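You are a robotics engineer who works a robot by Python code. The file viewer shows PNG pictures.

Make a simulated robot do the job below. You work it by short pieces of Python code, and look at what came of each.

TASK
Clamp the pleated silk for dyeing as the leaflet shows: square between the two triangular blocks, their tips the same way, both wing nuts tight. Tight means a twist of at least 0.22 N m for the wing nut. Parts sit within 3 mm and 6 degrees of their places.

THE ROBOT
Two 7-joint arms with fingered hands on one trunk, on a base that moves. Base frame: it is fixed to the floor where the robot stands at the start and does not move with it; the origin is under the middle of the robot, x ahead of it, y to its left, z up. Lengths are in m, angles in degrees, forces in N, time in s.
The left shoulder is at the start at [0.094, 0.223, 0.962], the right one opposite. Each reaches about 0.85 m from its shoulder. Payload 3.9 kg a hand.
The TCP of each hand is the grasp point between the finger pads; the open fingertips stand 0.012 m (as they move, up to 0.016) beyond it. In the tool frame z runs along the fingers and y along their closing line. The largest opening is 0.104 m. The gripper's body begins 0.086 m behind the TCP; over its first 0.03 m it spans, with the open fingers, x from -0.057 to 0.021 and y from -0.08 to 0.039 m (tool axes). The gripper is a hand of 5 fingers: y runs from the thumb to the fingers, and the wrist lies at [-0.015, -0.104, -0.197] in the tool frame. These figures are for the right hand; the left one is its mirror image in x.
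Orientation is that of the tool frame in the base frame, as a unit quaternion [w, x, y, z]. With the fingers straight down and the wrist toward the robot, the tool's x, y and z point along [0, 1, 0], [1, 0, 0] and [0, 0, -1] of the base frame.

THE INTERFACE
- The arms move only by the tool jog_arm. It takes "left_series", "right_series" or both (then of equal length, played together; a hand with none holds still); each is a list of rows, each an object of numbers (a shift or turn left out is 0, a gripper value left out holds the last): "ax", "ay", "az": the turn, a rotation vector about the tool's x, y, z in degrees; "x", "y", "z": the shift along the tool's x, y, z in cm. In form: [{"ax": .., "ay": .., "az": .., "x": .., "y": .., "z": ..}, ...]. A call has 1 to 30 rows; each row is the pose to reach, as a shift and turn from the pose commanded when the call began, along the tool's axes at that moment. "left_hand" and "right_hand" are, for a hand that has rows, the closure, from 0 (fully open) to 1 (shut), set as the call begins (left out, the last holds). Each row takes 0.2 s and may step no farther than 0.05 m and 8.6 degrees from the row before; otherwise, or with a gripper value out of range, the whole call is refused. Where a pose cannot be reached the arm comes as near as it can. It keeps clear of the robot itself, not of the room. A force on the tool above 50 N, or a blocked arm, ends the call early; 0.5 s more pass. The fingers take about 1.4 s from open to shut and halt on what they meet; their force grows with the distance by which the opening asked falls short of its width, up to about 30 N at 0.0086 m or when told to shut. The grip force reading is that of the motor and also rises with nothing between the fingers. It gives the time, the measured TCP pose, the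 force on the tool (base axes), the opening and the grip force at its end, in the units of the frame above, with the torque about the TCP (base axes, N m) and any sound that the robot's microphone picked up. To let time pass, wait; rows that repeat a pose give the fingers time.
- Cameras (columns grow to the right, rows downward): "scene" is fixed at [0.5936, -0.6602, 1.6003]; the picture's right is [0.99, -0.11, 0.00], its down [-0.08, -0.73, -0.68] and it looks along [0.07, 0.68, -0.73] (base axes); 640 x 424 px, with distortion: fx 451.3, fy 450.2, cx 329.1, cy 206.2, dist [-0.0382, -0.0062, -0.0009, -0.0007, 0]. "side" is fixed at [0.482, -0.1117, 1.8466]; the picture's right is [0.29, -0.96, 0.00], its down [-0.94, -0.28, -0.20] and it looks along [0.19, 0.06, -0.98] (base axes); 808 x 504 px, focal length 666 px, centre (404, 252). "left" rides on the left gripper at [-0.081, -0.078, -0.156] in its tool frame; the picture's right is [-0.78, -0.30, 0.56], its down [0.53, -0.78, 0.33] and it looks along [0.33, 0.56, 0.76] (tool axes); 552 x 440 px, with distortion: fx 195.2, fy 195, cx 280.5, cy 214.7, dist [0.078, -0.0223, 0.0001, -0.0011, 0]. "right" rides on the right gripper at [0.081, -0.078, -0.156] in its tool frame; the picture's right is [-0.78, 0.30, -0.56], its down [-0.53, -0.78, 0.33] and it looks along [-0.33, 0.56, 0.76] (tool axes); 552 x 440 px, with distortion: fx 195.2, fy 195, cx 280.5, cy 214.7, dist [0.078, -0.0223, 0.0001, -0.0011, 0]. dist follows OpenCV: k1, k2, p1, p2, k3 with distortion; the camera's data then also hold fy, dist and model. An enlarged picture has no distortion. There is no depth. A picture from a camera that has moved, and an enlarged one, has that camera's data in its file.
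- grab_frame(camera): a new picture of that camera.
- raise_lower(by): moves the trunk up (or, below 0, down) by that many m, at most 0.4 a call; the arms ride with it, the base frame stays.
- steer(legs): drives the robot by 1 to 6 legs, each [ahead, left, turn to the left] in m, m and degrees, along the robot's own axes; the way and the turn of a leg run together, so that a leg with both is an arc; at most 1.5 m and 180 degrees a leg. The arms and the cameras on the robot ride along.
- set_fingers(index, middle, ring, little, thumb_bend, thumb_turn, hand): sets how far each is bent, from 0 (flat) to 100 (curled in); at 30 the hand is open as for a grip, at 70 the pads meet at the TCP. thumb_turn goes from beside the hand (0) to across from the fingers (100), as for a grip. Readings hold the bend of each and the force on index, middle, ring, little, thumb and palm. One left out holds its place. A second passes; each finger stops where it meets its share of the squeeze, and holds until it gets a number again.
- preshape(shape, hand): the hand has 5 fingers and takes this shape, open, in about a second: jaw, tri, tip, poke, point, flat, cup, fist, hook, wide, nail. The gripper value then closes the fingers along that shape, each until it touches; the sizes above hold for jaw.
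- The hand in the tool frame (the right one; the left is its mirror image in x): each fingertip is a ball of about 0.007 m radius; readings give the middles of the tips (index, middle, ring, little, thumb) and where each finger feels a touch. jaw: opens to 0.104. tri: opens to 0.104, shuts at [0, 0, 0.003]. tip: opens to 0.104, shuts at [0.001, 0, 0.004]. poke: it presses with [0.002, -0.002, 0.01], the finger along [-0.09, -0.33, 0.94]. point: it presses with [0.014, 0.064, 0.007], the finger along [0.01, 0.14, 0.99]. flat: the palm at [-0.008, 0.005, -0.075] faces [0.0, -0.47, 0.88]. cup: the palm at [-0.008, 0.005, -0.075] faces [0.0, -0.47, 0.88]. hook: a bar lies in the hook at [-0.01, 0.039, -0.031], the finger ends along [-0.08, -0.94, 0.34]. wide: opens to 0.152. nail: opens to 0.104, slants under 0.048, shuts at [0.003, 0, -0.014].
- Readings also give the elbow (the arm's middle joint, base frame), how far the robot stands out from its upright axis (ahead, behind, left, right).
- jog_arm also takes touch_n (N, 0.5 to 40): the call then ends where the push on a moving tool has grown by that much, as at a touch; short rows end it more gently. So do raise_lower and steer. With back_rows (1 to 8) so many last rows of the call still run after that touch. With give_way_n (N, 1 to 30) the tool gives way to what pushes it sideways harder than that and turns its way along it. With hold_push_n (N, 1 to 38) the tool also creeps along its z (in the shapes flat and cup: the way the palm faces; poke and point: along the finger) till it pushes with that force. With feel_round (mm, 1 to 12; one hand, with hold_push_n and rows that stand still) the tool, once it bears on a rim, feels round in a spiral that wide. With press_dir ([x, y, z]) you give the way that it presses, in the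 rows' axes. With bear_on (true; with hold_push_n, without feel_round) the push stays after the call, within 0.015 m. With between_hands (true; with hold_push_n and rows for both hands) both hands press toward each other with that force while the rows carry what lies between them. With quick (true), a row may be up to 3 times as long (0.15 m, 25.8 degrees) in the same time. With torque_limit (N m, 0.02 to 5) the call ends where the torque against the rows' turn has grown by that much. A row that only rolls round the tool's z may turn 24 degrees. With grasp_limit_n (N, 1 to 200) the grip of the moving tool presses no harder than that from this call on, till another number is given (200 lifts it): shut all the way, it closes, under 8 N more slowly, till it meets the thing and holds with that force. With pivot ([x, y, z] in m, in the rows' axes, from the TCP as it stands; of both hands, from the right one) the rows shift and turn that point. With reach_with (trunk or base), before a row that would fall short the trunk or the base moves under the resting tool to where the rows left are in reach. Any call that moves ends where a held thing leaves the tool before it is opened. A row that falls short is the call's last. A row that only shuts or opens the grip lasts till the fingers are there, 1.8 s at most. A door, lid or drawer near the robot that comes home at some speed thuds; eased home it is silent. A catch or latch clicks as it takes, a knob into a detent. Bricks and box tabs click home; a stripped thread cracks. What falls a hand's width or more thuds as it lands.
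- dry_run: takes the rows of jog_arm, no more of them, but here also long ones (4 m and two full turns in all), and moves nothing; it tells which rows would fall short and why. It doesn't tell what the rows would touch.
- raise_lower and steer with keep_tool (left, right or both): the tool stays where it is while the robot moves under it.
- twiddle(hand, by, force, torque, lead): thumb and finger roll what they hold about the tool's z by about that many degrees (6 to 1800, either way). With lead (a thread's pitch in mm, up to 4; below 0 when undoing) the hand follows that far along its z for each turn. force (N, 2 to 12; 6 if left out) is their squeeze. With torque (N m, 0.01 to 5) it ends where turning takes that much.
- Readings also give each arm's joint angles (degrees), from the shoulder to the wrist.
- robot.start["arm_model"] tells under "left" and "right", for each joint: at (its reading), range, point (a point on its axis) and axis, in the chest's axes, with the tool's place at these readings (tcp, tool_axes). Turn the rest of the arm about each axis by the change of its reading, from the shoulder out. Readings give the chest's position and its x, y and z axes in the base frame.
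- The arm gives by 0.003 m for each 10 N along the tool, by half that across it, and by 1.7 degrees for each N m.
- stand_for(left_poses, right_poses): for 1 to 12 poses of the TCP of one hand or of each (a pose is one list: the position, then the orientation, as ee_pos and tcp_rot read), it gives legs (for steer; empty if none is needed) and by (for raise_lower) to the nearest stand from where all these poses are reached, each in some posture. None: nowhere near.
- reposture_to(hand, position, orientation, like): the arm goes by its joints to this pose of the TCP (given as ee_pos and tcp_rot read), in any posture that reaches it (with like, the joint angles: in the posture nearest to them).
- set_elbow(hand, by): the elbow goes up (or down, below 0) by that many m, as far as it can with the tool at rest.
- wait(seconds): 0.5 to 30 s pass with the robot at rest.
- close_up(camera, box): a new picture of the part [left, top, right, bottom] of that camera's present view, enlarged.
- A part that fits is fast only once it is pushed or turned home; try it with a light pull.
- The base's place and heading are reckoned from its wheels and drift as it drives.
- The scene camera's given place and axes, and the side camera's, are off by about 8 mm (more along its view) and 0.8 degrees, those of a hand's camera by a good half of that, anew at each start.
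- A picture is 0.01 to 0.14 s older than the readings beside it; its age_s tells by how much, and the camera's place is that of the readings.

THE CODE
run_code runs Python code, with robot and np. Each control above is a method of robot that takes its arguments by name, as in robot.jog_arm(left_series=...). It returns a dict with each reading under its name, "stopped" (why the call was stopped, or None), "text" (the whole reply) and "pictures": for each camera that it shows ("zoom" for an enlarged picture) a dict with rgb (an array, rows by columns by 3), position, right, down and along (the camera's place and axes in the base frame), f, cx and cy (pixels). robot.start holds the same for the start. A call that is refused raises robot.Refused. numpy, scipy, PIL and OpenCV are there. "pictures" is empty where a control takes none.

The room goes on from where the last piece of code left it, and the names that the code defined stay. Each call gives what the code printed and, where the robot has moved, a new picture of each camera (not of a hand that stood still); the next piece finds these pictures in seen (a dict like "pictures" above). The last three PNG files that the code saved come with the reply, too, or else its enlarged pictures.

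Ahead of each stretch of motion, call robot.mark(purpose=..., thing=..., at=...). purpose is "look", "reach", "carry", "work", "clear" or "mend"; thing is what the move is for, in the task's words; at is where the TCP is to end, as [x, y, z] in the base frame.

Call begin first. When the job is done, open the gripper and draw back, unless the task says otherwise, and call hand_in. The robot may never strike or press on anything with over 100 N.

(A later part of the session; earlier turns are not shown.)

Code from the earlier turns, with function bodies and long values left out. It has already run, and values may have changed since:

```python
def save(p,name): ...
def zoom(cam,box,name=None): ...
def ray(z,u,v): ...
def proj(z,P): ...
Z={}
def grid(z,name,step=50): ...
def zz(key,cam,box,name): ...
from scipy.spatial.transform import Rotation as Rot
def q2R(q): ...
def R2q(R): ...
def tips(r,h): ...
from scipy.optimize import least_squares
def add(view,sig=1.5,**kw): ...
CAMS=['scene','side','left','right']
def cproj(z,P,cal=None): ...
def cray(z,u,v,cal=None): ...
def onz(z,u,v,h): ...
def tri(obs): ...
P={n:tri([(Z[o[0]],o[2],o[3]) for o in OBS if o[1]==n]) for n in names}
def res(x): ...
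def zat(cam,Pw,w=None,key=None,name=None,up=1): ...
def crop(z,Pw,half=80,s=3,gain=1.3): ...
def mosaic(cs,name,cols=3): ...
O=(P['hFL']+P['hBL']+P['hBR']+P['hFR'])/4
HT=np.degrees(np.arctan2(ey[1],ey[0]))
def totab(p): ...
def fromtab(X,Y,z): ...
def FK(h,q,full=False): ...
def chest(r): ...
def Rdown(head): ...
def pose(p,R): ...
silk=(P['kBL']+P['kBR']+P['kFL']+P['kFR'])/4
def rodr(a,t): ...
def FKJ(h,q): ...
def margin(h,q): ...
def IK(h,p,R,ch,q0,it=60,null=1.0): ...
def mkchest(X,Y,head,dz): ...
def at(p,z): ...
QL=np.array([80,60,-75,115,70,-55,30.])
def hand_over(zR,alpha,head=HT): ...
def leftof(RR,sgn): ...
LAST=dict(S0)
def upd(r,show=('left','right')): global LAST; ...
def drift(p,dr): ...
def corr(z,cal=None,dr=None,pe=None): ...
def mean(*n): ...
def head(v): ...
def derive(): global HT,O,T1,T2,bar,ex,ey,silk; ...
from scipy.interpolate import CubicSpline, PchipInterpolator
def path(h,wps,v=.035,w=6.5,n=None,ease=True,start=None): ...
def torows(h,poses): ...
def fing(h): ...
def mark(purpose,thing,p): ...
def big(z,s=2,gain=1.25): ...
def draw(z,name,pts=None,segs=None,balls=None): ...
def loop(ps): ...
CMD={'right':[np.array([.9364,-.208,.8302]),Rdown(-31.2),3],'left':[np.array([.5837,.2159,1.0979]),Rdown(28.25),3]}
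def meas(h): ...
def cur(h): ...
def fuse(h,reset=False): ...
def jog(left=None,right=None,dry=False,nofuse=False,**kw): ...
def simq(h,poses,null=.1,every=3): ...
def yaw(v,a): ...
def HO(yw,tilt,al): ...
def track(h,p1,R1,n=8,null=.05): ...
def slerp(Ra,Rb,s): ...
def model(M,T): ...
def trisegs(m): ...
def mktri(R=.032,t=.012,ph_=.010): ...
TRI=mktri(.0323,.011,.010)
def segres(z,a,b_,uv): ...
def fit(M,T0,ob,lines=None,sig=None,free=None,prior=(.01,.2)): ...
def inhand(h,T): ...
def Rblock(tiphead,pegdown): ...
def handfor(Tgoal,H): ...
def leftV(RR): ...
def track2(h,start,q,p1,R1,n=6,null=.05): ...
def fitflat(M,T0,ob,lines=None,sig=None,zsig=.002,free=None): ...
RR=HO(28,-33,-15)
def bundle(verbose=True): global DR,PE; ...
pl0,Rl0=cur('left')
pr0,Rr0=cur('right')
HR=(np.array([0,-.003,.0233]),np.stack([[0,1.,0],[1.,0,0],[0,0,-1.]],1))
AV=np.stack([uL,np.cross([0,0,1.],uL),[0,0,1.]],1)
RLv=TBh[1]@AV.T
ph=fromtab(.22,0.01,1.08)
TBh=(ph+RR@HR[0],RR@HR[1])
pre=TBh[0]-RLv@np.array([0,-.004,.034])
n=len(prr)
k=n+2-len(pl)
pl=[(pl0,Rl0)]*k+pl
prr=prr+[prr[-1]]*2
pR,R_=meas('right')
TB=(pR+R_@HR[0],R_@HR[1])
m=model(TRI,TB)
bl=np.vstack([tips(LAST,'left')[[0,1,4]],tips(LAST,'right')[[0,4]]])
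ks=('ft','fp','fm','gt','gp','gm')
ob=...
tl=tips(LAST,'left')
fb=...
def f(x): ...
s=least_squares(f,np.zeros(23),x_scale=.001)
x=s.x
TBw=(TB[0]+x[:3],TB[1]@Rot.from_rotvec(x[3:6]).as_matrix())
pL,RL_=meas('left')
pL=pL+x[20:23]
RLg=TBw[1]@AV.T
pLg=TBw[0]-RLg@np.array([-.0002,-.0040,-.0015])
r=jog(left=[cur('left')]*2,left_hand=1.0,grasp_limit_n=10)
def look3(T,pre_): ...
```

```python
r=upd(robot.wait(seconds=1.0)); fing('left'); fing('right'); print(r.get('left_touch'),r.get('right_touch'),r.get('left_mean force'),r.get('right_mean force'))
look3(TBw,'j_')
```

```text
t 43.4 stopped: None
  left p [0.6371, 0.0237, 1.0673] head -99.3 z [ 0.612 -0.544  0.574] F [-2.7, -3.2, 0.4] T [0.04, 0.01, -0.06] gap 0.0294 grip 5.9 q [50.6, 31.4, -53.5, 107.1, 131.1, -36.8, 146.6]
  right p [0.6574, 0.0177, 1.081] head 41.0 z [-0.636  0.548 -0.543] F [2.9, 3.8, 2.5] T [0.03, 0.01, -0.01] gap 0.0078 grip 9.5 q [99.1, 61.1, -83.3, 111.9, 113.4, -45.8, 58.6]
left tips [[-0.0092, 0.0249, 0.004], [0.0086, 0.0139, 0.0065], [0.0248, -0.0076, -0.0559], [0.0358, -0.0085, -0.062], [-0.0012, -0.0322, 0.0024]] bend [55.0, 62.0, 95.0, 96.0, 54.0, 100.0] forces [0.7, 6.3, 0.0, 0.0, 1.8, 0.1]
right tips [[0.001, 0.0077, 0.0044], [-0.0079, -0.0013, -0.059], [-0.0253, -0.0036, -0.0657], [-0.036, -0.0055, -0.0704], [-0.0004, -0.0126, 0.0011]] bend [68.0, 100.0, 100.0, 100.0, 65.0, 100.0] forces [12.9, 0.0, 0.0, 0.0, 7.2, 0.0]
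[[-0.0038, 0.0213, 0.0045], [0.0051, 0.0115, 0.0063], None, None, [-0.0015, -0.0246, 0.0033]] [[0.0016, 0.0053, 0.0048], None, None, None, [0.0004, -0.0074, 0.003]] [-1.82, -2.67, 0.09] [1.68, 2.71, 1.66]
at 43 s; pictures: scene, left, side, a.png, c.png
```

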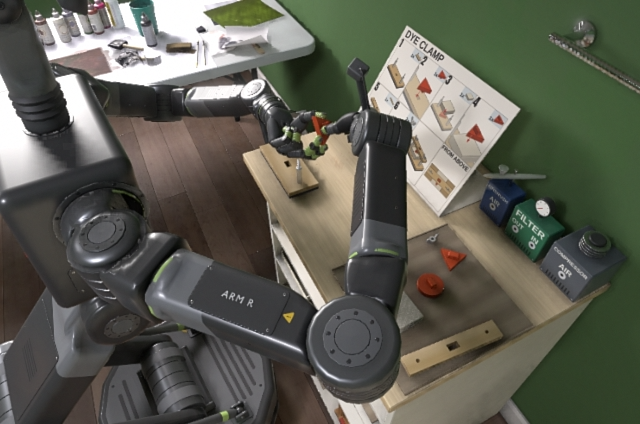

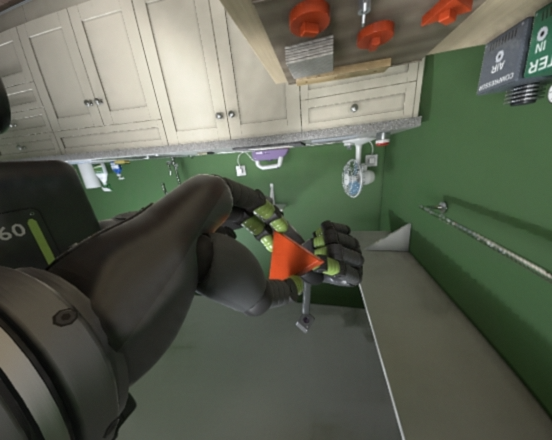

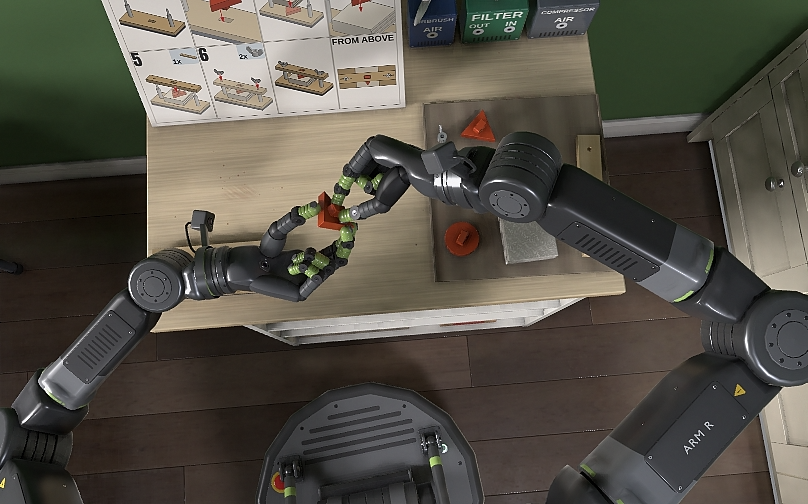

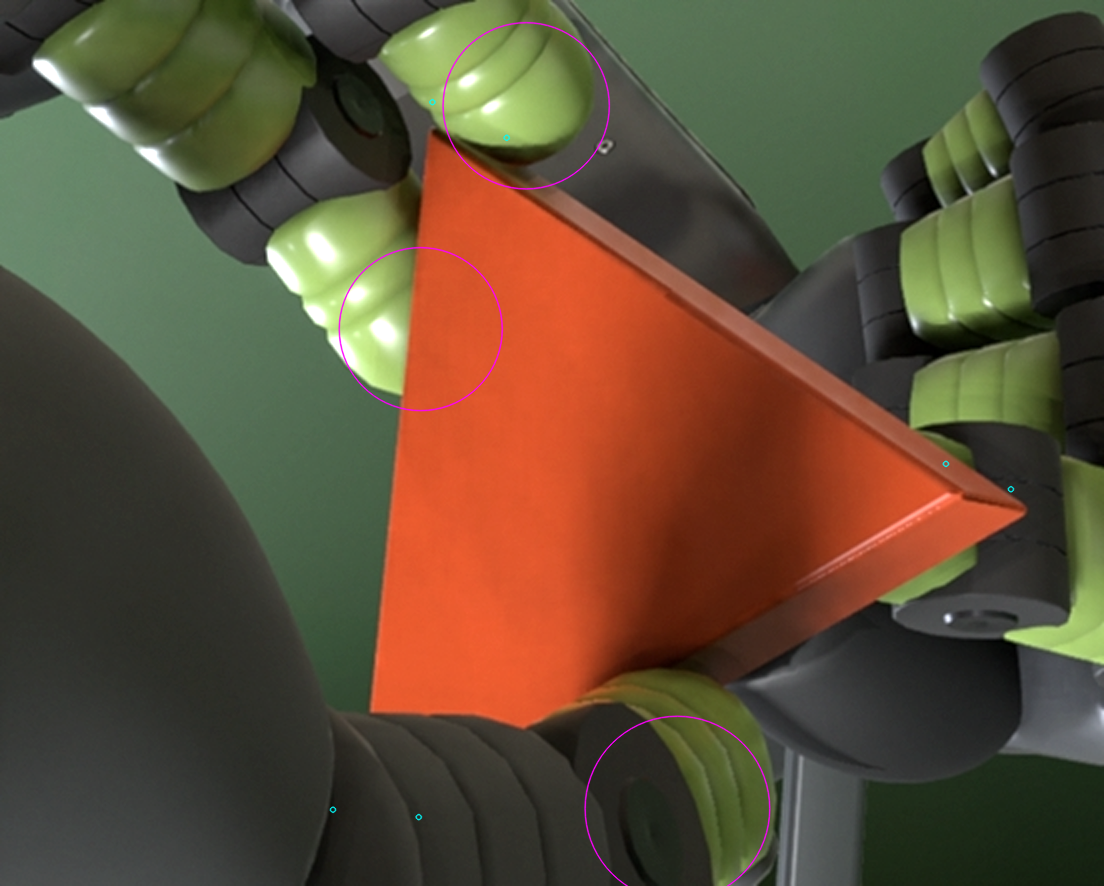

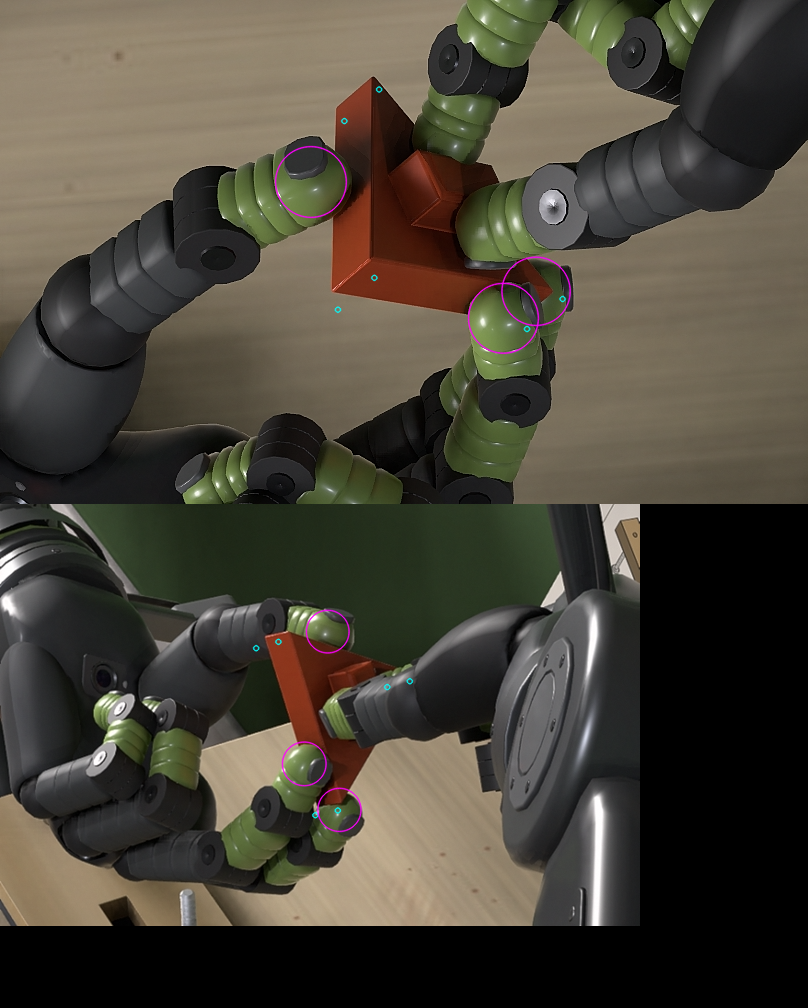

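```python
r=upd(robot.set_fingers(hand='left',index=58,middle=58,thumb_bend=59)); fing('left'); fing('right'); print(r.get('left_touch'),r.get('right_touch'),r.get('left_mean force'),r.get('right_mean force'),r['left_shape'])
look3(TBw,'j_')
```

```text
t 44.3 stopped: None
  left p [0.638, 0.0273, 1.0676] head -99.0 z [ 0.615 -0.539  0.575] F [-0.6, 1.1, -0.4] T [0.01, 0.01, -0.01] gap 0.0401 grip 6.3 q [50.6, 31.4, -53.3, 107.1, 131.2, -36.7, 146.6]
  right p [0.6581, 0.0174, 1.0812] head 41.1 z [-0.638  0.545 -0.544] F [0.7, 0.4, -0.1] T [0.03, 0.01, 0.0] gap 0.0075 grip 9.6 q [99.0, 61.2, -83.3, 112.0, 113.5, -45.9, 58.5]
left tips [[-0.0075, 0.0286, 0.0054], [0.0071, 0.0237, 0.0086], [0.025, -0.0076, -0.0573], [0.0357, -0.0076, -0.0639], [0.0005, -0.0274, 0.003]] bend [53.0, 54.0, 96.0, 98.0, 57.0, 100.0] forces [5.3, 3.2, 0.0, 0.0, 4.5, 0.1]
right tips [[0.001, 0.0077, 0.0044], [-0.0079, -0.0013, -0.059], [-0.0253, -0.0036, -0.0657], [-0.036, -0.0055, -0.0704], [-0.0004, -0.0126, 0.0011]] bend [68.0, 100.0, 100.0, 100.0, 65.0, 100.0] forces [9.7, 0.1, 0.0, 0.0, 9.1, 0.1]
[[-0.0028, 0.0265, 0.0049], [0.0034, 0.0224, 0.0077], None, None, [0.0017, -0.0222, 0.0027]] [[0.0015, 0.0046, 0.0042], None, None, None, [-0.0001, -0.0087, 0.0044]] [-1.39, -0.51, 0.18] [1.41, 0.63, 0.29] fingers
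at 44 s; pictures: scene, left, side, a.png, c.png
```

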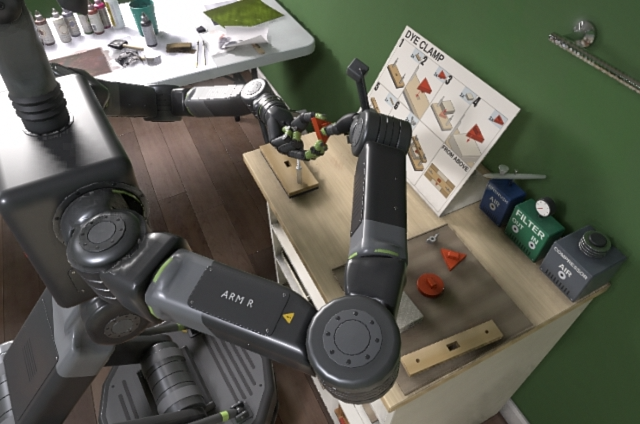

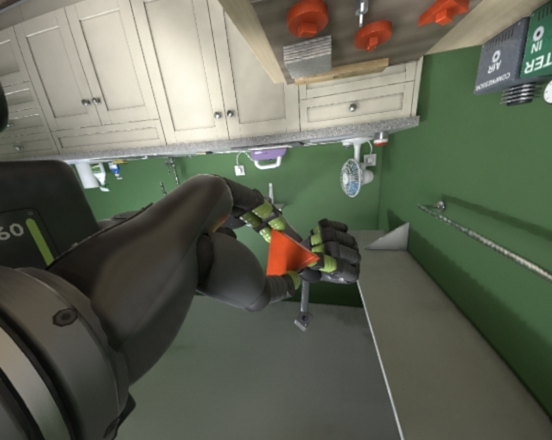

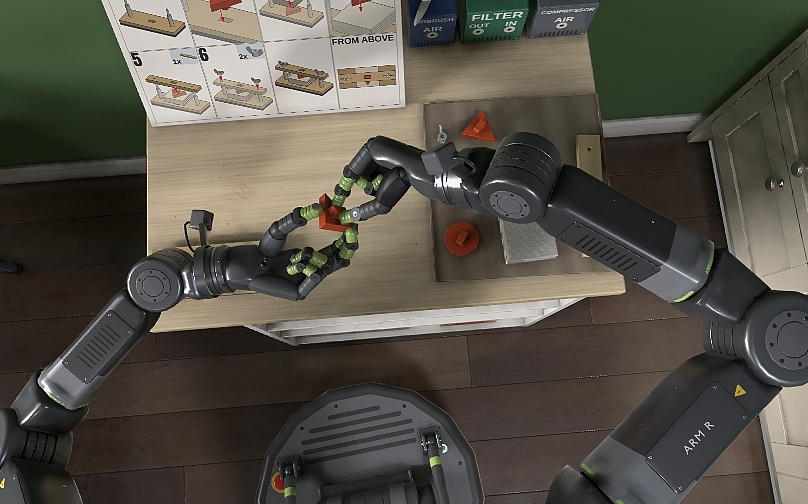

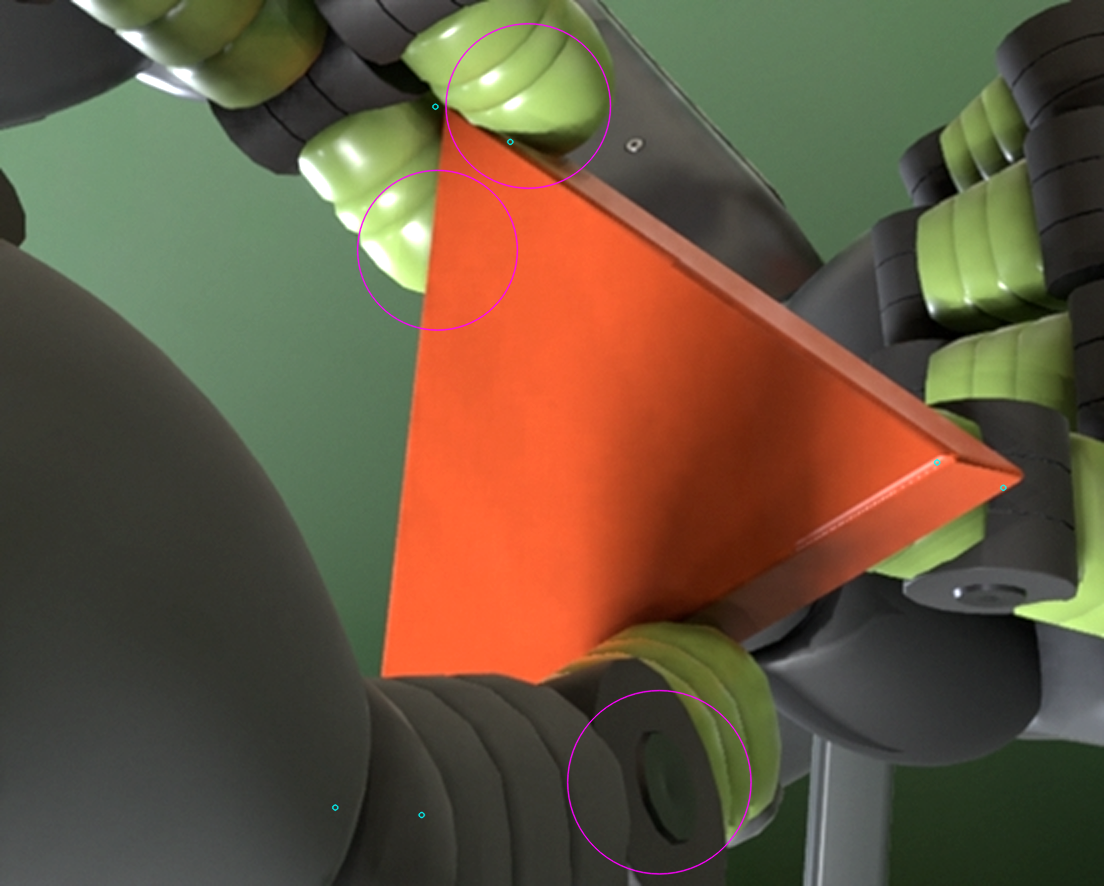

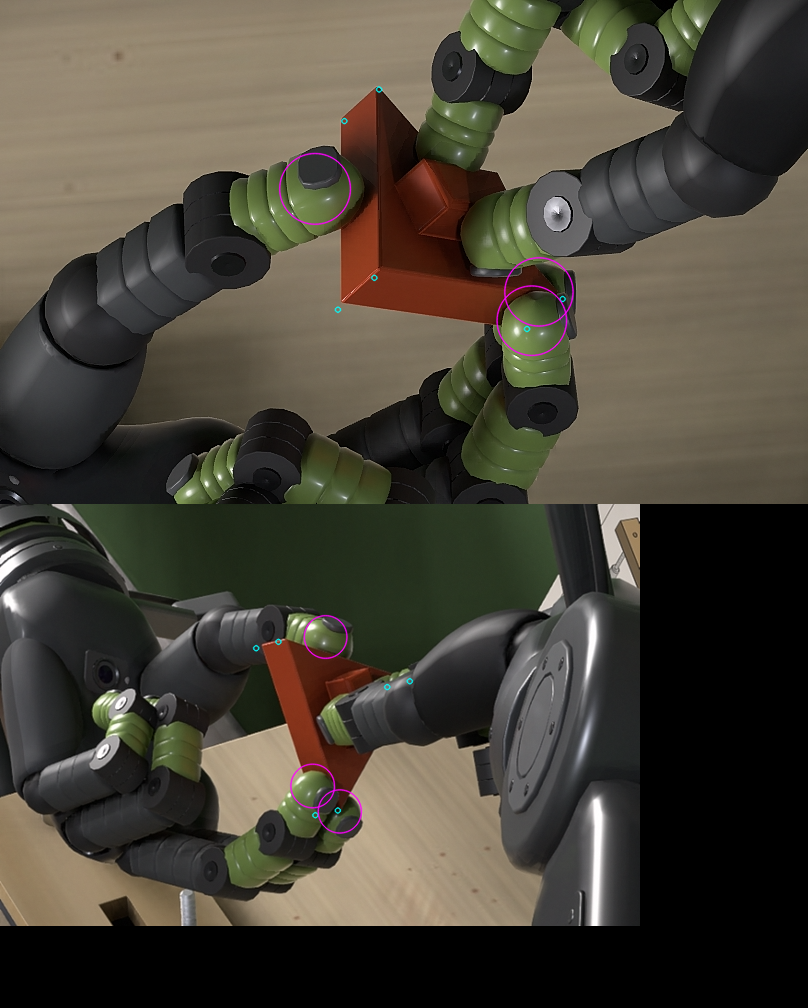

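```python
r=jog(right=[cur('right')]*3,grasp_limit_n=2); fing('left'); fing('right'); print(r.get('left_touch'),r.get('right_touch'),r.get('left_mean force'),r.get('right_mean force'),r['left_grasp_force'])
look3(TBw,'j_')
```

```text
t 45.4 stopped: None
  right p [0.6583, 0.0175, 1.0814] head 41.1 z [-0.638  0.545 -0.544] F [1.2, -1.0, -0.2] T [-0.01, 0.02, 0.0] gap 0.0086 grip 1.8 q [99.0, 61.2, -83.3, 112.0, 113.5, -45.9, 58.5]
    right meas-cmd mm [1.5 0.  1.3] deg [0.   0.08 0.11]
   ["right joints allow a turn about the tool's z of: [150.0, -150.0]"]
left tips [[-0.0075, 0.0286, 0.0054], [0.0071, 0.0237, 0.0086], [0.025, -0.0076, -0.0573], [0.0357, -0.0076, -0.0639], [0.0005, -0.0274, 0.003]] bend [54.0, 54.0, 96.0, 98.0, 57.0, 100.0] forces [5.2, 3.3, 0.0, 0.1, 4.4, 0.1]
right tips [[0.0011, 0.0083, 0.0041], [-0.0078, -0.0035, -0.055], [-0.0248, -0.0054, -0.0619], [-0.0355, -0.0071, -0.0683], [-0.0005, -0.0154, 0.0035]] bend [67.0, 98.0, 99.0, 100.0, 64.0, 100.0] forces [2.7, 0.0, 0.0, 0.0, 2.2, 0.0]
[[-0.0033, 0.0253, 0.0051], [0.0027, 0.022, 0.0084], None, None, [0.0011, -0.0206, 0.0039]] [[0.0015, 0.0046, 0.0047], None, None, None, [-0.0001, -0.0091, 0.0037]] [-0.82, 0.61, 0.15] [0.8, -0.77, 0.09] 6.6
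at 45 s; pictures: scene, side, a.png, c.png
```

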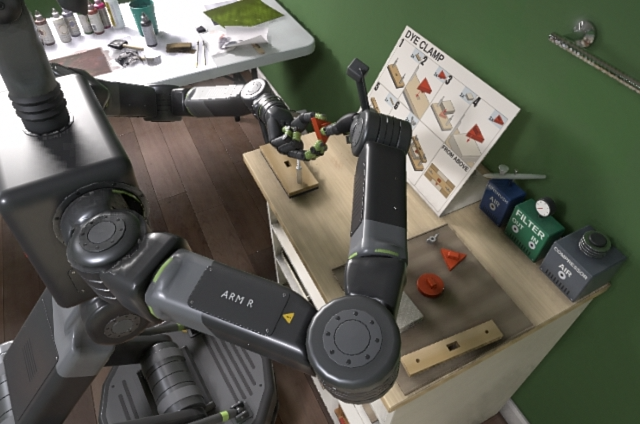

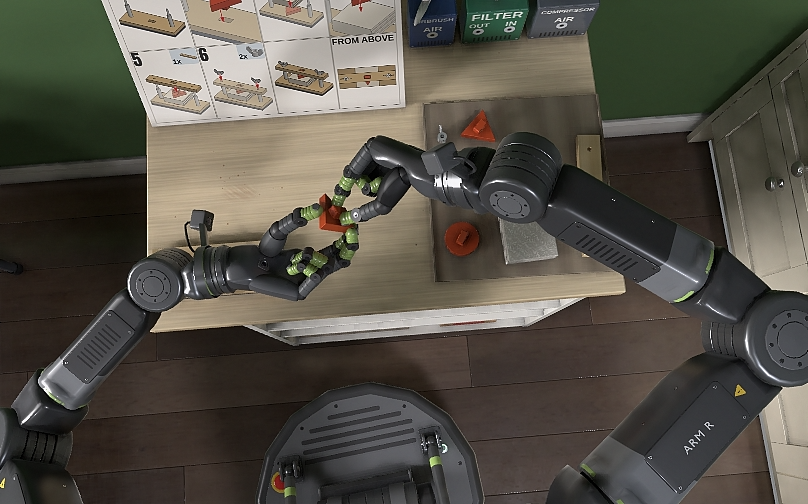

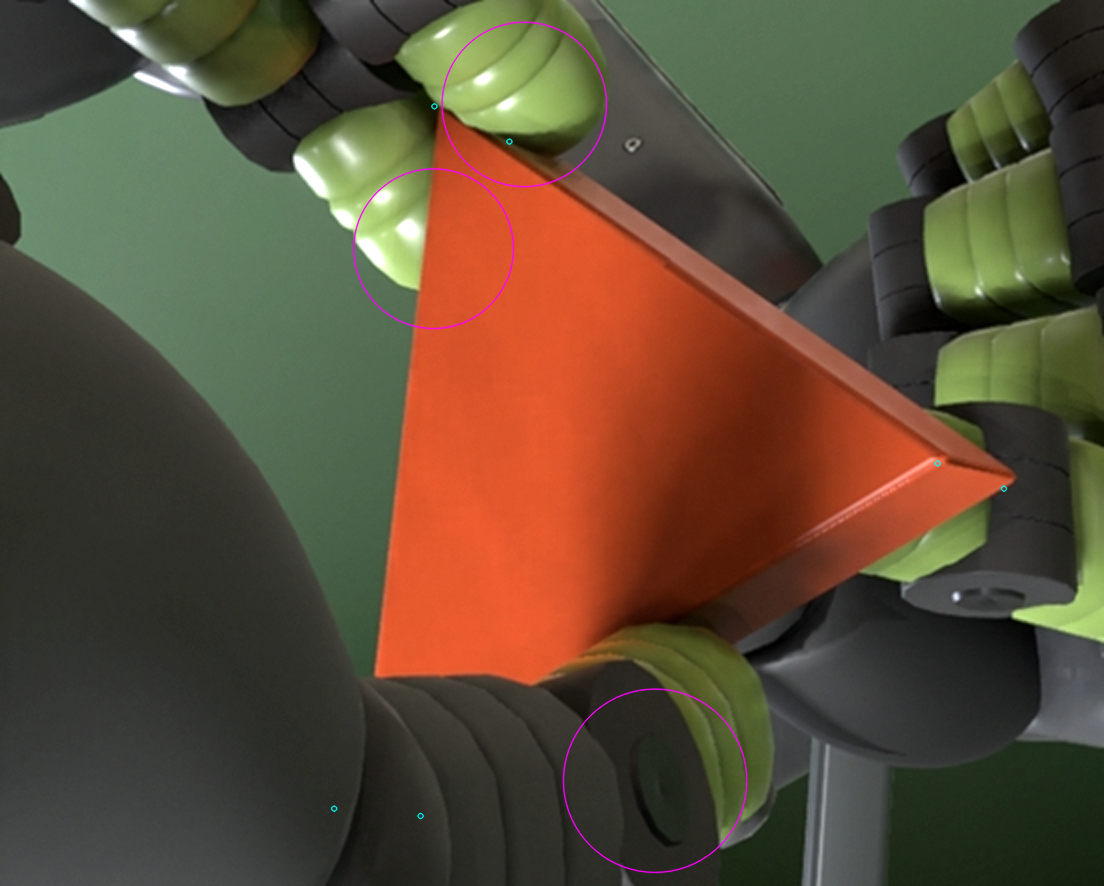

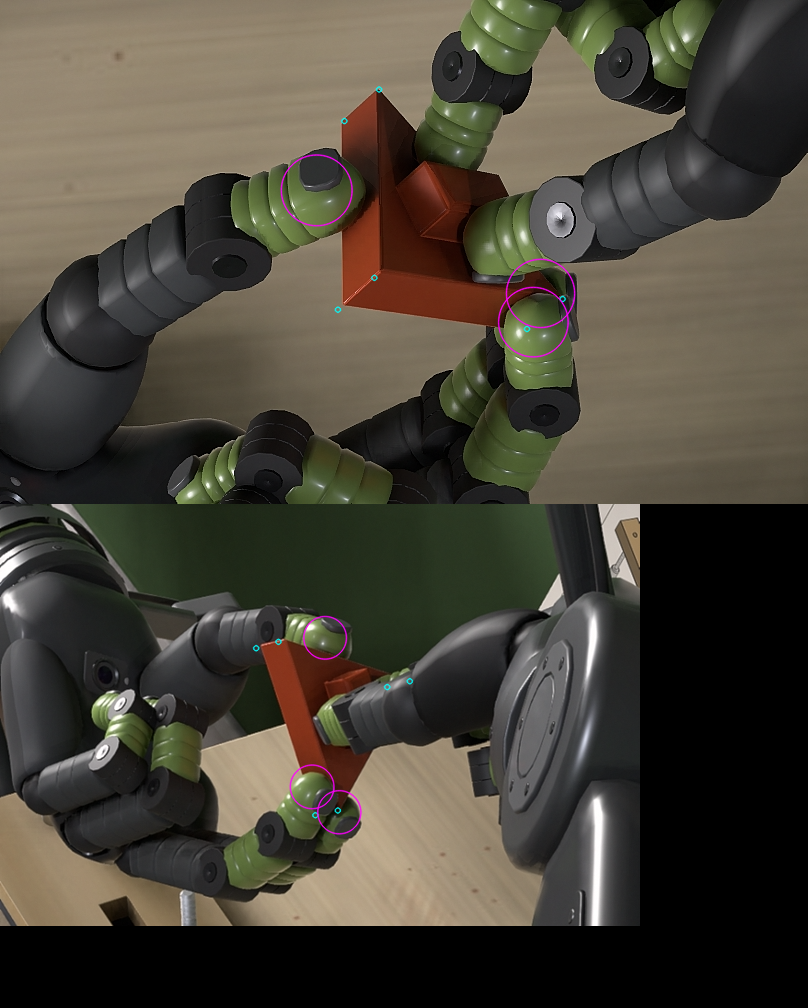

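```python
r=jog(right=[cur('right')],right_hand=0.80); fing('left'); fing('right'); print(r.get('left_touch'),r.get('right_touch'),r.get('left_mean force'),r.get('right_mean force'),r['left_grasp_force'])
look3(TBw,'j_')
```

```text
t 46.9 stopped: None
  right p [0.6579, 0.0177, 1.0813] head 41.1 z [-0.638  0.545 -0.544] F [-0.6, 0.2, -0.5] T [0.02, 0.04, 0.03] gap 0.0212 grip 0.0 q [99.1, 61.1, -83.3, 112.0, 113.5, -45.9, 58.6]
    right meas-cmd mm [0.7 0.2 0.9] deg [0.   0.06 0.08]
   ["right joints allow a turn about the tool's z of: [150.0, -150.0]"]
left tips [[-0.0075, 0.0286, 0.0054], [0.0068, 0.0249, 0.008], [0.025, -0.0076, -0.0573], [0.0357, -0.0076, -0.0639], [0.0005, -0.0274, 0.003]] bend [53.0, 54.0, 96.0, 98.0, 57.0, 100.0] forces [5.4, 2.9, 0.0, 0.0, 4.3, 0.0]
right tips [[-0.0005, 0.0188, 0.004], [-0.0088, -0.004, -0.0477], [-0.0254, -0.0069, -0.0556], [-0.0377, -0.0068, -0.0633], [0.0001, -0.0187, 0.0028]] bend [61.0, 94.0, 96.0, 97.0, 61.0, 100.0] forces [0.1, 0.0, 0.0, 0.0, 0.0, 0.1]
[[-0.0035, 0.0258, 0.0051], [0.0032, 0.0216, 0.0081], None, None, [0.0008, -0.0213, 0.0035]] None [-0.33, -0.05, 0.09] [0.39, -0.05, -0.23] 6.3
at 47 s; pictures: scene, right, side, a.png, c.png
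```

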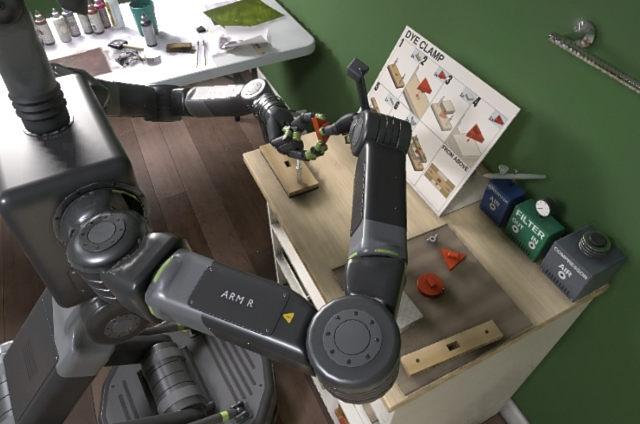

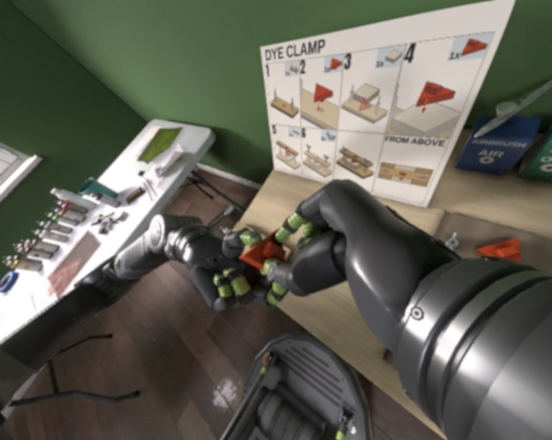

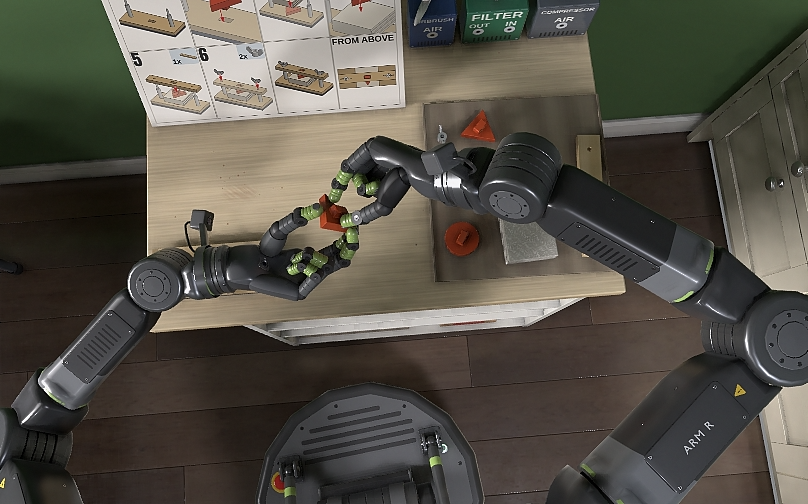

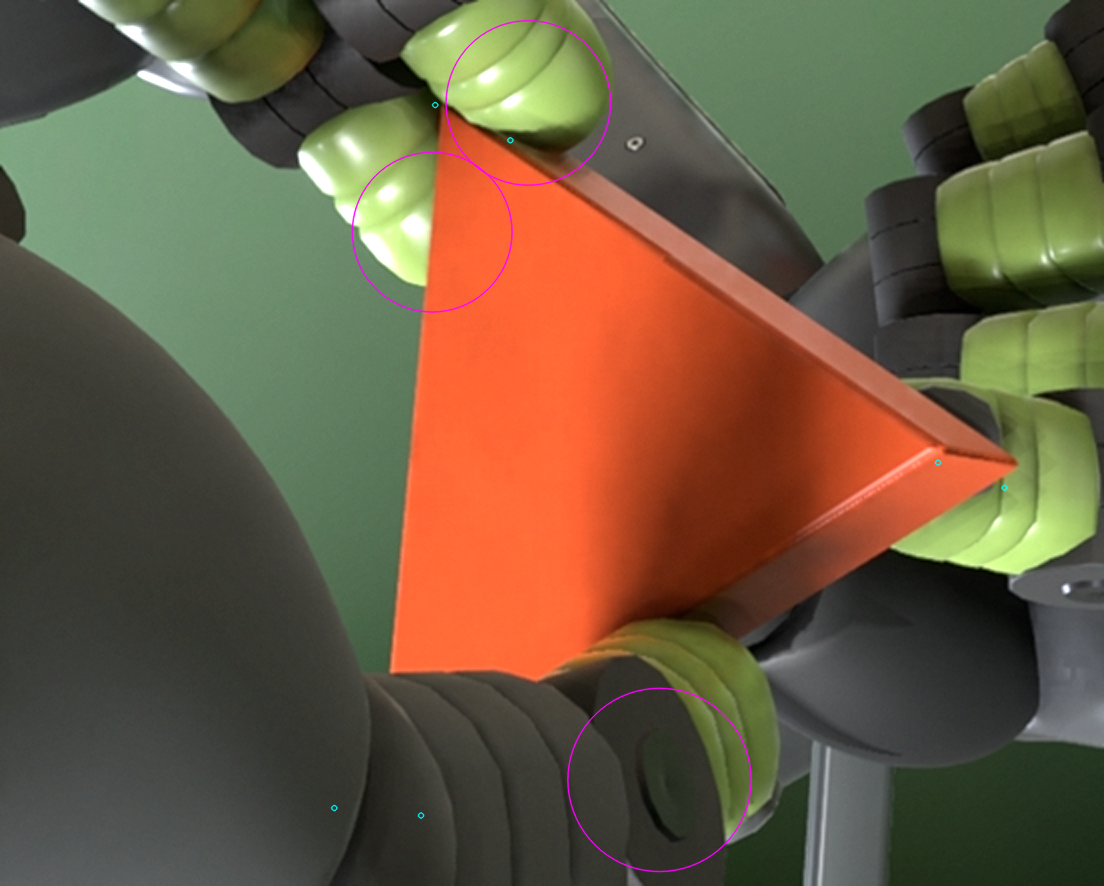

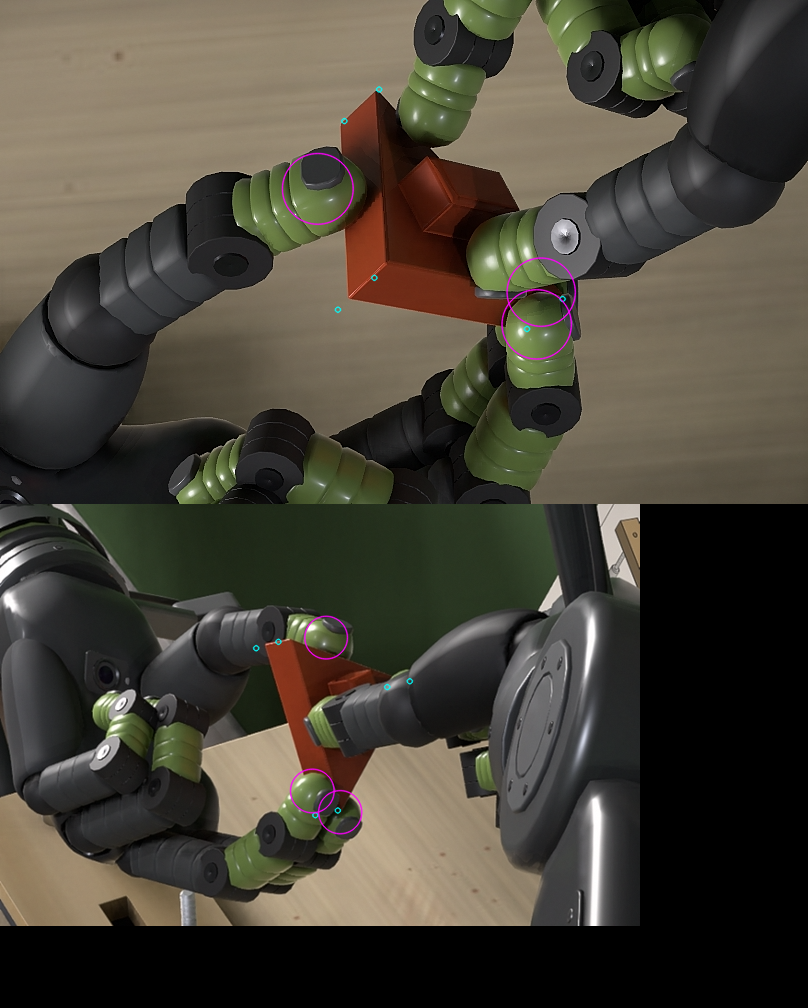

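```python
T=fit(TRI,TBw,{'j_left':dict(ft=(939,446),gt=(1017,463),fm=(443,106)),'j_side':dict(ft=(342,121),gt=(376,90),fp=(349,299),gp=(386,262)),'j_scene':dict(fp=(265,141),gp=(289,136))},
 lines={'j_left':[('fm','fp',(391,670)),('ft','fp',(555,668))]},sig={'j_left':3},free={'j_side':.001,'j_scene':.001})
H=inhand('left',T); print(H[0],np.degrees(Rot.from_matrix(H[1]@AV.T).as_rotvec()))
goal=(O+[0,0,.011+.010+.008],Rblock(HT+180,True)); pg_,Rg_=handfor(goal,H); print(totab(pg_),head(Rg_[:,1]),Rg_[:,2])
pl0,Rl0=cur('left'); pr0,Rr0=cur('right')
wl=[(fromtab(.10,.005,1.04),slerp(Rl0,Rg_,.55)),(at(pg_,.95),slerp(Rl0,Rg_,.96)),(pg_,Rg_)]
pl=path('left',wl,v=.03,w=7); n=len(pl); print(n)
prr=path('right',[(pr0-Rr0[:,2]*.04,Rr0),(at(silk,.92),Rdown(24.0))],n=n+2)
pl=[(pl0,Rl0)]*2+pl
simq('left',pl,.05,every=5); simq('right',prr,.05,every=8)
for (a,Ra),(b_,Rb) in list(zip(pl,prr))[::2]:
    print(totab(a).round(3),'Lcam',totab(a+Ra@[-.081,-.078,-.156]).round(2),'Lwrist',totab(a+Ra@[.015,-.104,-.197]).round(2),'knuckle',totab(a+Ra@[.05,.06,-.04]).round(2),'R',totab(b_).round(3))
print('posts in left tool frame',[(Rg_.T@(P[k]-pg_+[0,0,.013])).round(3) for k in('tipL','tipR')])
d=robot.dry_run(left_series=torows('left',pl),right_series=torows('right',prr)); print(d['text'])
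```

```text
fit d mm [ 1.56 -1.84  0.35] deg [ 2.52  3.58 -0.38] sd [0.19 0.7  0.38] [0.53 0.45 0.23] offs [ 0.6 -1.2 -0.1  0.3 -0.5 -0.6] rms 1.03 max 4.0
[-0.0025 -0.0014  0.0015] [-0.1734 -4.2603 -0.2404]
[0.     0.0028 0.8504] -38.730160792671555 [ 0.044   0.0599 -0.9972]
28
   left 0 [ 51.  31. -53. 106. 131. -37. 146.] 0.0 elbow [-0.22 -0.24  0.94]
   left 5 [ 57.  41. -64. 117. 132. -15. 169.] 0.0 elbow [-0.27 -0.26  0.98]
   left 10 [ 86.  50. -93. 130. 164.  14. 172.] 0.035 elbow [-0.31 -0.25  1.1 ]
   left 15 [ 110.   50. -107.  141.  164.   38.  172.] 0.287 elbow [-0.31 -0.25  1.19]
   left 20 [ 56.  42. -27. 144. 164. 101. 169.] 0.56 elbow [-0.29 -0.26  1.  ]
   left 25 [ 52. -23.  30. 116. 164. 115.  90.] 0.204 elbow [ 0.05 -0.19  0.94]
   left 29 [ 42. -23.  32. 110. 164. 115.  90.] 0.162 elbow [ 0.05 -0.23  0.9 ]
   right 0 [ 99.  61. -83. 110. 115. -47.  57.] 0.0 elbow [ 0.65 -0.18  1.15]
   right 8 [ 99.  68. -79. 102. 120. -60.  43.] 0.0 elbow [ 0.68 -0.22  1.15]
   right 16 [101.  77. -82. 108. 103. -65.  40.] 0.0 elbow [ 0.7  -0.26  1.15]
   right 24 [ 97.  84. -87. 120.  77. -64.  45.] 0.0 elbow [ 0.71 -0.3   1.13]
   right 29 [ 92.  86. -91. 126.  60. -62.  52.] 0.0 elbow [ 0.72 -0.31  1.13]
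[ 0.206 -0.003  1.066] Lcam [0.04 0.04 0.98] Lwrist [-0.01 -0.05  1.02] knuckle [ 0.22 -0.08  1.03] R [0.224 0.013 1.085]
[ 0.203 -0.003  1.066] Lcam [0.04 0.03 0.98] Lwrist [-0.01 -0.05  1.03] knuckle [ 0.22 -0.08  1.04] R [0.242 0.024 1.1  ]
[ 0.189 -0.001  1.065] Lcam [ 0.02 -0.    0.97] Lwrist [-0.02 -0.08  1.03] knuckle [ 0.21 -0.08  1.05] R [0.269 0.03  1.102]
[0.174 0.001 1.063] Lcam [ 0.01 -0.04  0.96] Lwrist [-0.02 -0.11  1.04] knuckle [ 0.21 -0.08  1.07] R [0.296 0.035 1.099]
[0.158 0.002 1.059] Lcam [ 0.01 -0.07  0.97] Lwrist [-0.02 -0.13  1.06] knuckle [ 0.2  -0.07  1.08] R [0.323 0.038 1.093]
[0.142 0.003 1.054] Lcam [ 0.   -0.11  0.98] Lwrist [-0.03 -0.14  1.08] knuckle [ 0.19 -0.06  1.09] R [0.349 0.039 1.082]
[0.124 0.004 1.049] Lcam [-0.   -0.13  0.99] Lwrist [-0.03 -0.15  1.1 ] knuckle [ 0.18 -0.05  1.1 ] R [0.37  0.039 1.07 ]
[0.107 0.005 1.042] Lcam [-0.   -0.15  1.01] Lwrist [-0.03 -0.15  1.12] knuckle [ 0.16 -0.03  1.1 ] R [0.39  0.038 1.055]
[0.088 0.005 1.035] Lcam [-0.   -0.16  1.04] Lwrist [-0.04 -0.15  1.14] knuckle [ 0.14 -0.01  1.1 ] R [0.407 0.037 1.04 ]
[0.066 0.005 1.025] Lcam [-0.01 -0.17  1.06] Lwrist [-0.05 -0.14  1.16] knuckle [0.12 0.01 1.1 ] R [0.423 0.034 1.023]
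[0.043 0.004 1.012] Lcam [-0.01 -0.17  1.08] Lwrist [-0.06 -0.12  1.17] knuckle [0.09 0.03 1.08] R [0.438 0.031 1.004]
[0.02  0.004 0.994] Lcam [-0.02 -0.15  1.1 ] Lwrist [-0.07 -0.1   1.17] knuckle [0.06 0.05 1.06] R [0.452 0.028 0.985]
[0.002 0.003 0.963] Lcam [-0.03 -0.13  1.1 ] Lwrist [-0.09 -0.07  1.15] knuckle [0.04 0.06 1.02] R [0.466 0.024 0.964]
[0.    0.003 0.906] Lcam [-0.02 -0.12  1.05] Lwrist [-0.09 -0.05  1.1 ] knuckle [0.03 0.07 0.95] R [0.479 0.019 0.942]
[0.    0.003 0.859] Lcam [-0.02 -0.12  1.01] Lwrist [-0.09 -0.05  1.06] knuckle [0.03 0.07 0.9 ] R [0.489 0.016 0.924]
posts in left tool frame [array([ 0.039, -0.067, -0.052]), array([-0.035,  0.063, -0.058])]
left hand would fall short: row 11, 12, 13, 14, 15, 16, 17, 18, 19, 20, 21, 22, 23, 24, 25, 26, 27, 28, 29, 30 (row 11: joint 5, 7 at its end (1 is at the shoulder); short by 0.006 m and 5.0 degrees; another posture of the arm reaches the last pose; with reach_with the robot looks for a place from which the rows are in reach)
left fingertips at the last pose, as now bent (base frame): [[0.585, 0.197, 0.845], [0.592, 0.21, 0.843], [0.575, 0.24, 0.91], [0.581, 0.249, 0.918], [0.547, 0.238, 0.848]]
right fingertips at the last pose, as now bent (base frame): [[0.777, -0.226, 0.916], [0.76, -0.242, 0.968], [0.764, -0.259, 0.976], [0.769, -0.27, 0.983], [0.744, -0.241, 0.917]]
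at 47 s; pictures: scene, side
```

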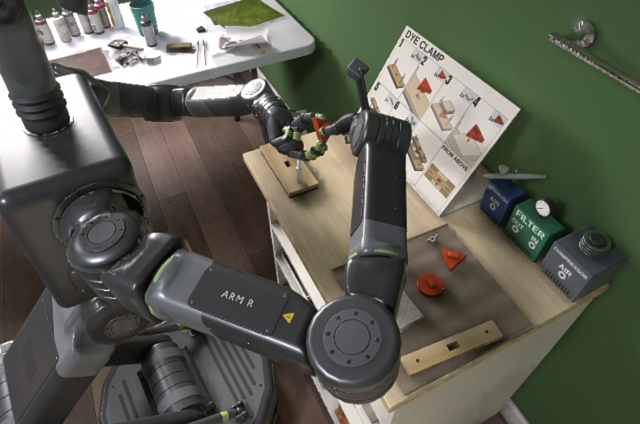

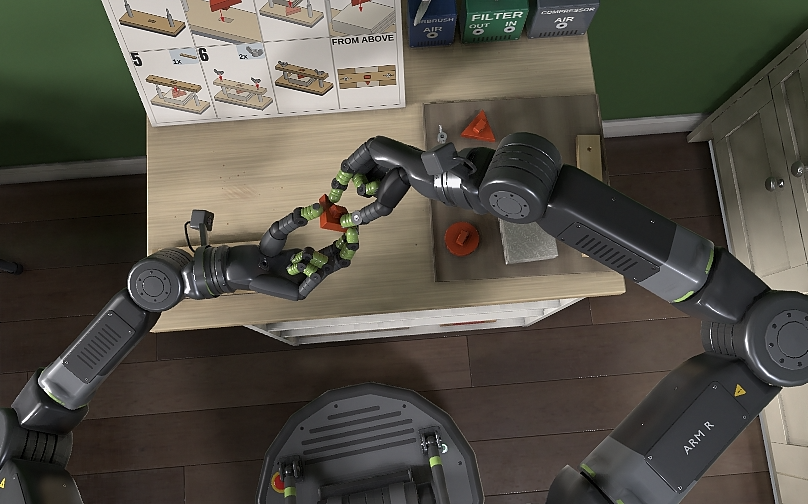

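```python
from scipy.spatial.transform import Slerp
def resample(dense,v=.035,w=7,n=None):
    PP=np.array([d[0] for d in dense]); RR_=Rot.from_matrix(np.array([d[1] for d in dense]))
    ds=np.maximum(np.linalg.norm(np.diff(PP,axis=0),axis=1)/v,np.degrees((RR_[:-1].inv()*RR_[1:]).magnitude())/w)+1e-9
    s=np.concatenate([[0],np.cumsum(ds)]); L=s[-1]; n=n or int(np.ceil(L+2))
    wt=np.ones(n); wt[0]=.45; wt[1]=.85; wt[-1]=.3; wt[-2]=.65
    u=np.minimum(np.cumsum(wt)/wt.sum()*L,L); sl=Slerp(s,RR_)
    return [(np.array([np.interp(x,s,PP[:,k]) for k in range(3)]),sl(x).as_matrix()) for x in u]
def torows(h,poses):
    p0,R0=cur(h); out=[]; prev=np.zeros(3)
    for p,R in poses:
        d=R0.T@(p-p0)*100; a=np.degrees(Rot.from_matrix(R0.T@R).as_rotvec()); nn=np.linalg.norm(a)
        if nn>90:
            alt=a*(nn-360)/nn
            if np.linalg.norm(alt-prev)<np.linalg.norm(a-prev): a=alt
        prev=a; out.append(dict(x=float(d[0]),y=float(d[1]),z=float(d[2]),ax=float(a[0]),ay=float(a[1]),az=float(a[2])))
    return out
ch=chest(LAST); q0=np.array(LAST['left_joint angles']); q1,e,_=IK('left',at(pg_,.95),Rg_,ch,QL,null=.3); print(q0,q1.round(0))
ss=np.linspace(0,1,101); Rs=[ch[1]@FKJ('left',q0+(q1-q0)*s)[1] for s in ss]
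e0=Rot.from_matrix(Rs[0].T@Rl0).as_rotvec(); Rs=[R@Rot.from_rotvec(e0*(1-s)).as_matrix() for R,s in zip(Rs,ss)]
fp=PchipInterpolator([0,.55,.97,1.3],[pl0,fromtab(.11,.005,1.04),at(pg_,.955),pg_])
dense=[(fp(s),R) for s,R in zip(ss,Rs)]+[(fp(s),Rg_) for s in np.linspace(1.01,1.3,30)]
pl=resample(dense,v=.035,w=8.3); print(len(pl))
simq('left',pl,.05,every=4)
for (a,Ra) in pl[::2]:
    print(totab(a).round(3),'Lcam',totab(a+Ra@[-.081,-.078,-.156]).round(2),'Lwrist',totab(a+Ra@[.015,-.104,-.197]).round(2),'knuckle',totab(a+Ra@[.05,.06,-.04]).round(2),round(np.degrees(Rot.from_matrix(Rl0.T@Ra).magnitude())))
```

```text
[ 50.7  31.4 -53.4 107.1 131.2 -36.7 146.6] [ 86.  51. -76. 109.  90. -61. -11.]
31
   left 0 [ 51.  31. -53. 106. 130. -38. 144.] 0.0 elbow [-0.23 -0.24  0.94]
   left 4 [ 53.  32. -49. 101. 123. -49. 121.] 0.0 elbow [-0.23 -0.24  0.95]
   left 8 [ 57.  32. -46.  97. 117. -59.  97.] 0.0 elbow [-0.23 -0.23  0.97]
   left 12 [ 61.  33. -45.  94. 111. -67.  71.] 0.0 elbow [-0.24 -0.22  0.99]
   left 16 [ 66.  35. -45.  94. 104. -73.  47.] 0.0 elbow [-0.25 -0.21  1.01]
   left 20 [ 68.  40. -46.  97.  98. -77.  20.] 0.0 elbow [-0.27 -0.23  1.03]
   left 24 [ 67.  44. -49. 104.  88. -77.  -3.] 0.0 elbow [-0.29 -0.25  1.03]
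   left 28 [ 60.  46. -55. 109.  76. -69. -15.] 0.0 elbow [-0.29 -0.26  1.01]
   left 30 [ 57.  45. -56. 107.  73. -65. -17.] 0.0 elbow [-0.29 -0.27  0.99]
[ 0.204 -0.003  1.066] Lcam [0.04 0.04 0.99] Lwrist [-0.01 -0.05  1.03] knuckle [ 0.22 -0.08  1.03] 4
[ 0.195 -0.001  1.066] Lcam [0.02 0.06 1.01] Lwrist [-0.02 -0.03  1.03] knuckle [ 0.2  -0.07  1.01] 18
[0.184 0.    1.064] Lcam [0.01 0.08 1.04] Lwrist [-0.04 -0.02  1.04] knuckle [ 0.18 -0.05  0.99] 34
[0.172 0.001 1.061] Lcam [-0.    0.08  1.08] Lwrist [-0.05 -0.01  1.06] knuckle [ 0.16 -0.03  0.98] 50
[0.159 0.002 1.057] Lcam [-0.01  0.08  1.11] Lwrist [-0.06 -0.    1.07] knuckle [ 0.14 -0.01  0.97] 66
[0.145 0.003 1.053] Lcam [-0.01  0.08  1.14] Lwrist [-0.07  0.01  1.09] knuckle [0.12 0.02 0.97] 82
[0.131 0.004 1.048] Lcam [-0.01  0.06  1.17] Lwrist [-0.08  0.01  1.11] knuckle [0.1  0.04 0.97] 97
[0.115 0.005 1.042] Lcam [-0.01  0.04  1.19] Lwrist [-0.09  0.01  1.13] knuckle [0.08 0.06 0.98] 113
[0.097 0.005 1.035] Lcam [-0.01  0.02  1.2 ] Lwrist [-0.1   0.01  1.14] knuckle [0.06 0.08 0.99] 128
[0.072 0.005 1.023] Lcam [-0.01 -0.01  1.2 ] Lwrist [-0.11  0.01  1.16] knuckle [0.05 0.09 1.  ] 144
[0.045 0.004 1.007] Lcam [-0.02 -0.04  1.18] Lwrist [-0.12 -0.    1.16] knuckle [0.03 0.09 1.01] 159
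[0.02  0.004 0.989] Lcam [-0.03 -0.07  1.16] Lwrist [-0.12 -0.02  1.16] knuckle [0.02 0.09 1.01] 173
[0.004 0.003 0.969] Lcam [-0.03 -0.09  1.13] Lwrist [-0.11 -0.03  1.16] knuckle [0.01 0.08 1.  ] 173
[0.    0.003 0.948] Lcam [-0.02 -0.12  1.1 ] Lwrist [-0.09 -0.05  1.15] knuckle [0.03 0.07 0.99] 159
[0.    0.003 0.882] Lcam [-0.02 -0.12  1.03] Lwrist [-0.09 -0.05  1.08] knuckle [0.03 0.07 0.93] 159
[0.    0.003 0.85 ] Lcam [-0.02 -0.12  1.  ] Lwrist [-0.09 -0.05  1.05] knuckle [0.03 0.07 0.89] 159
at 47 s; pictures: none, as the robot has not moved
```

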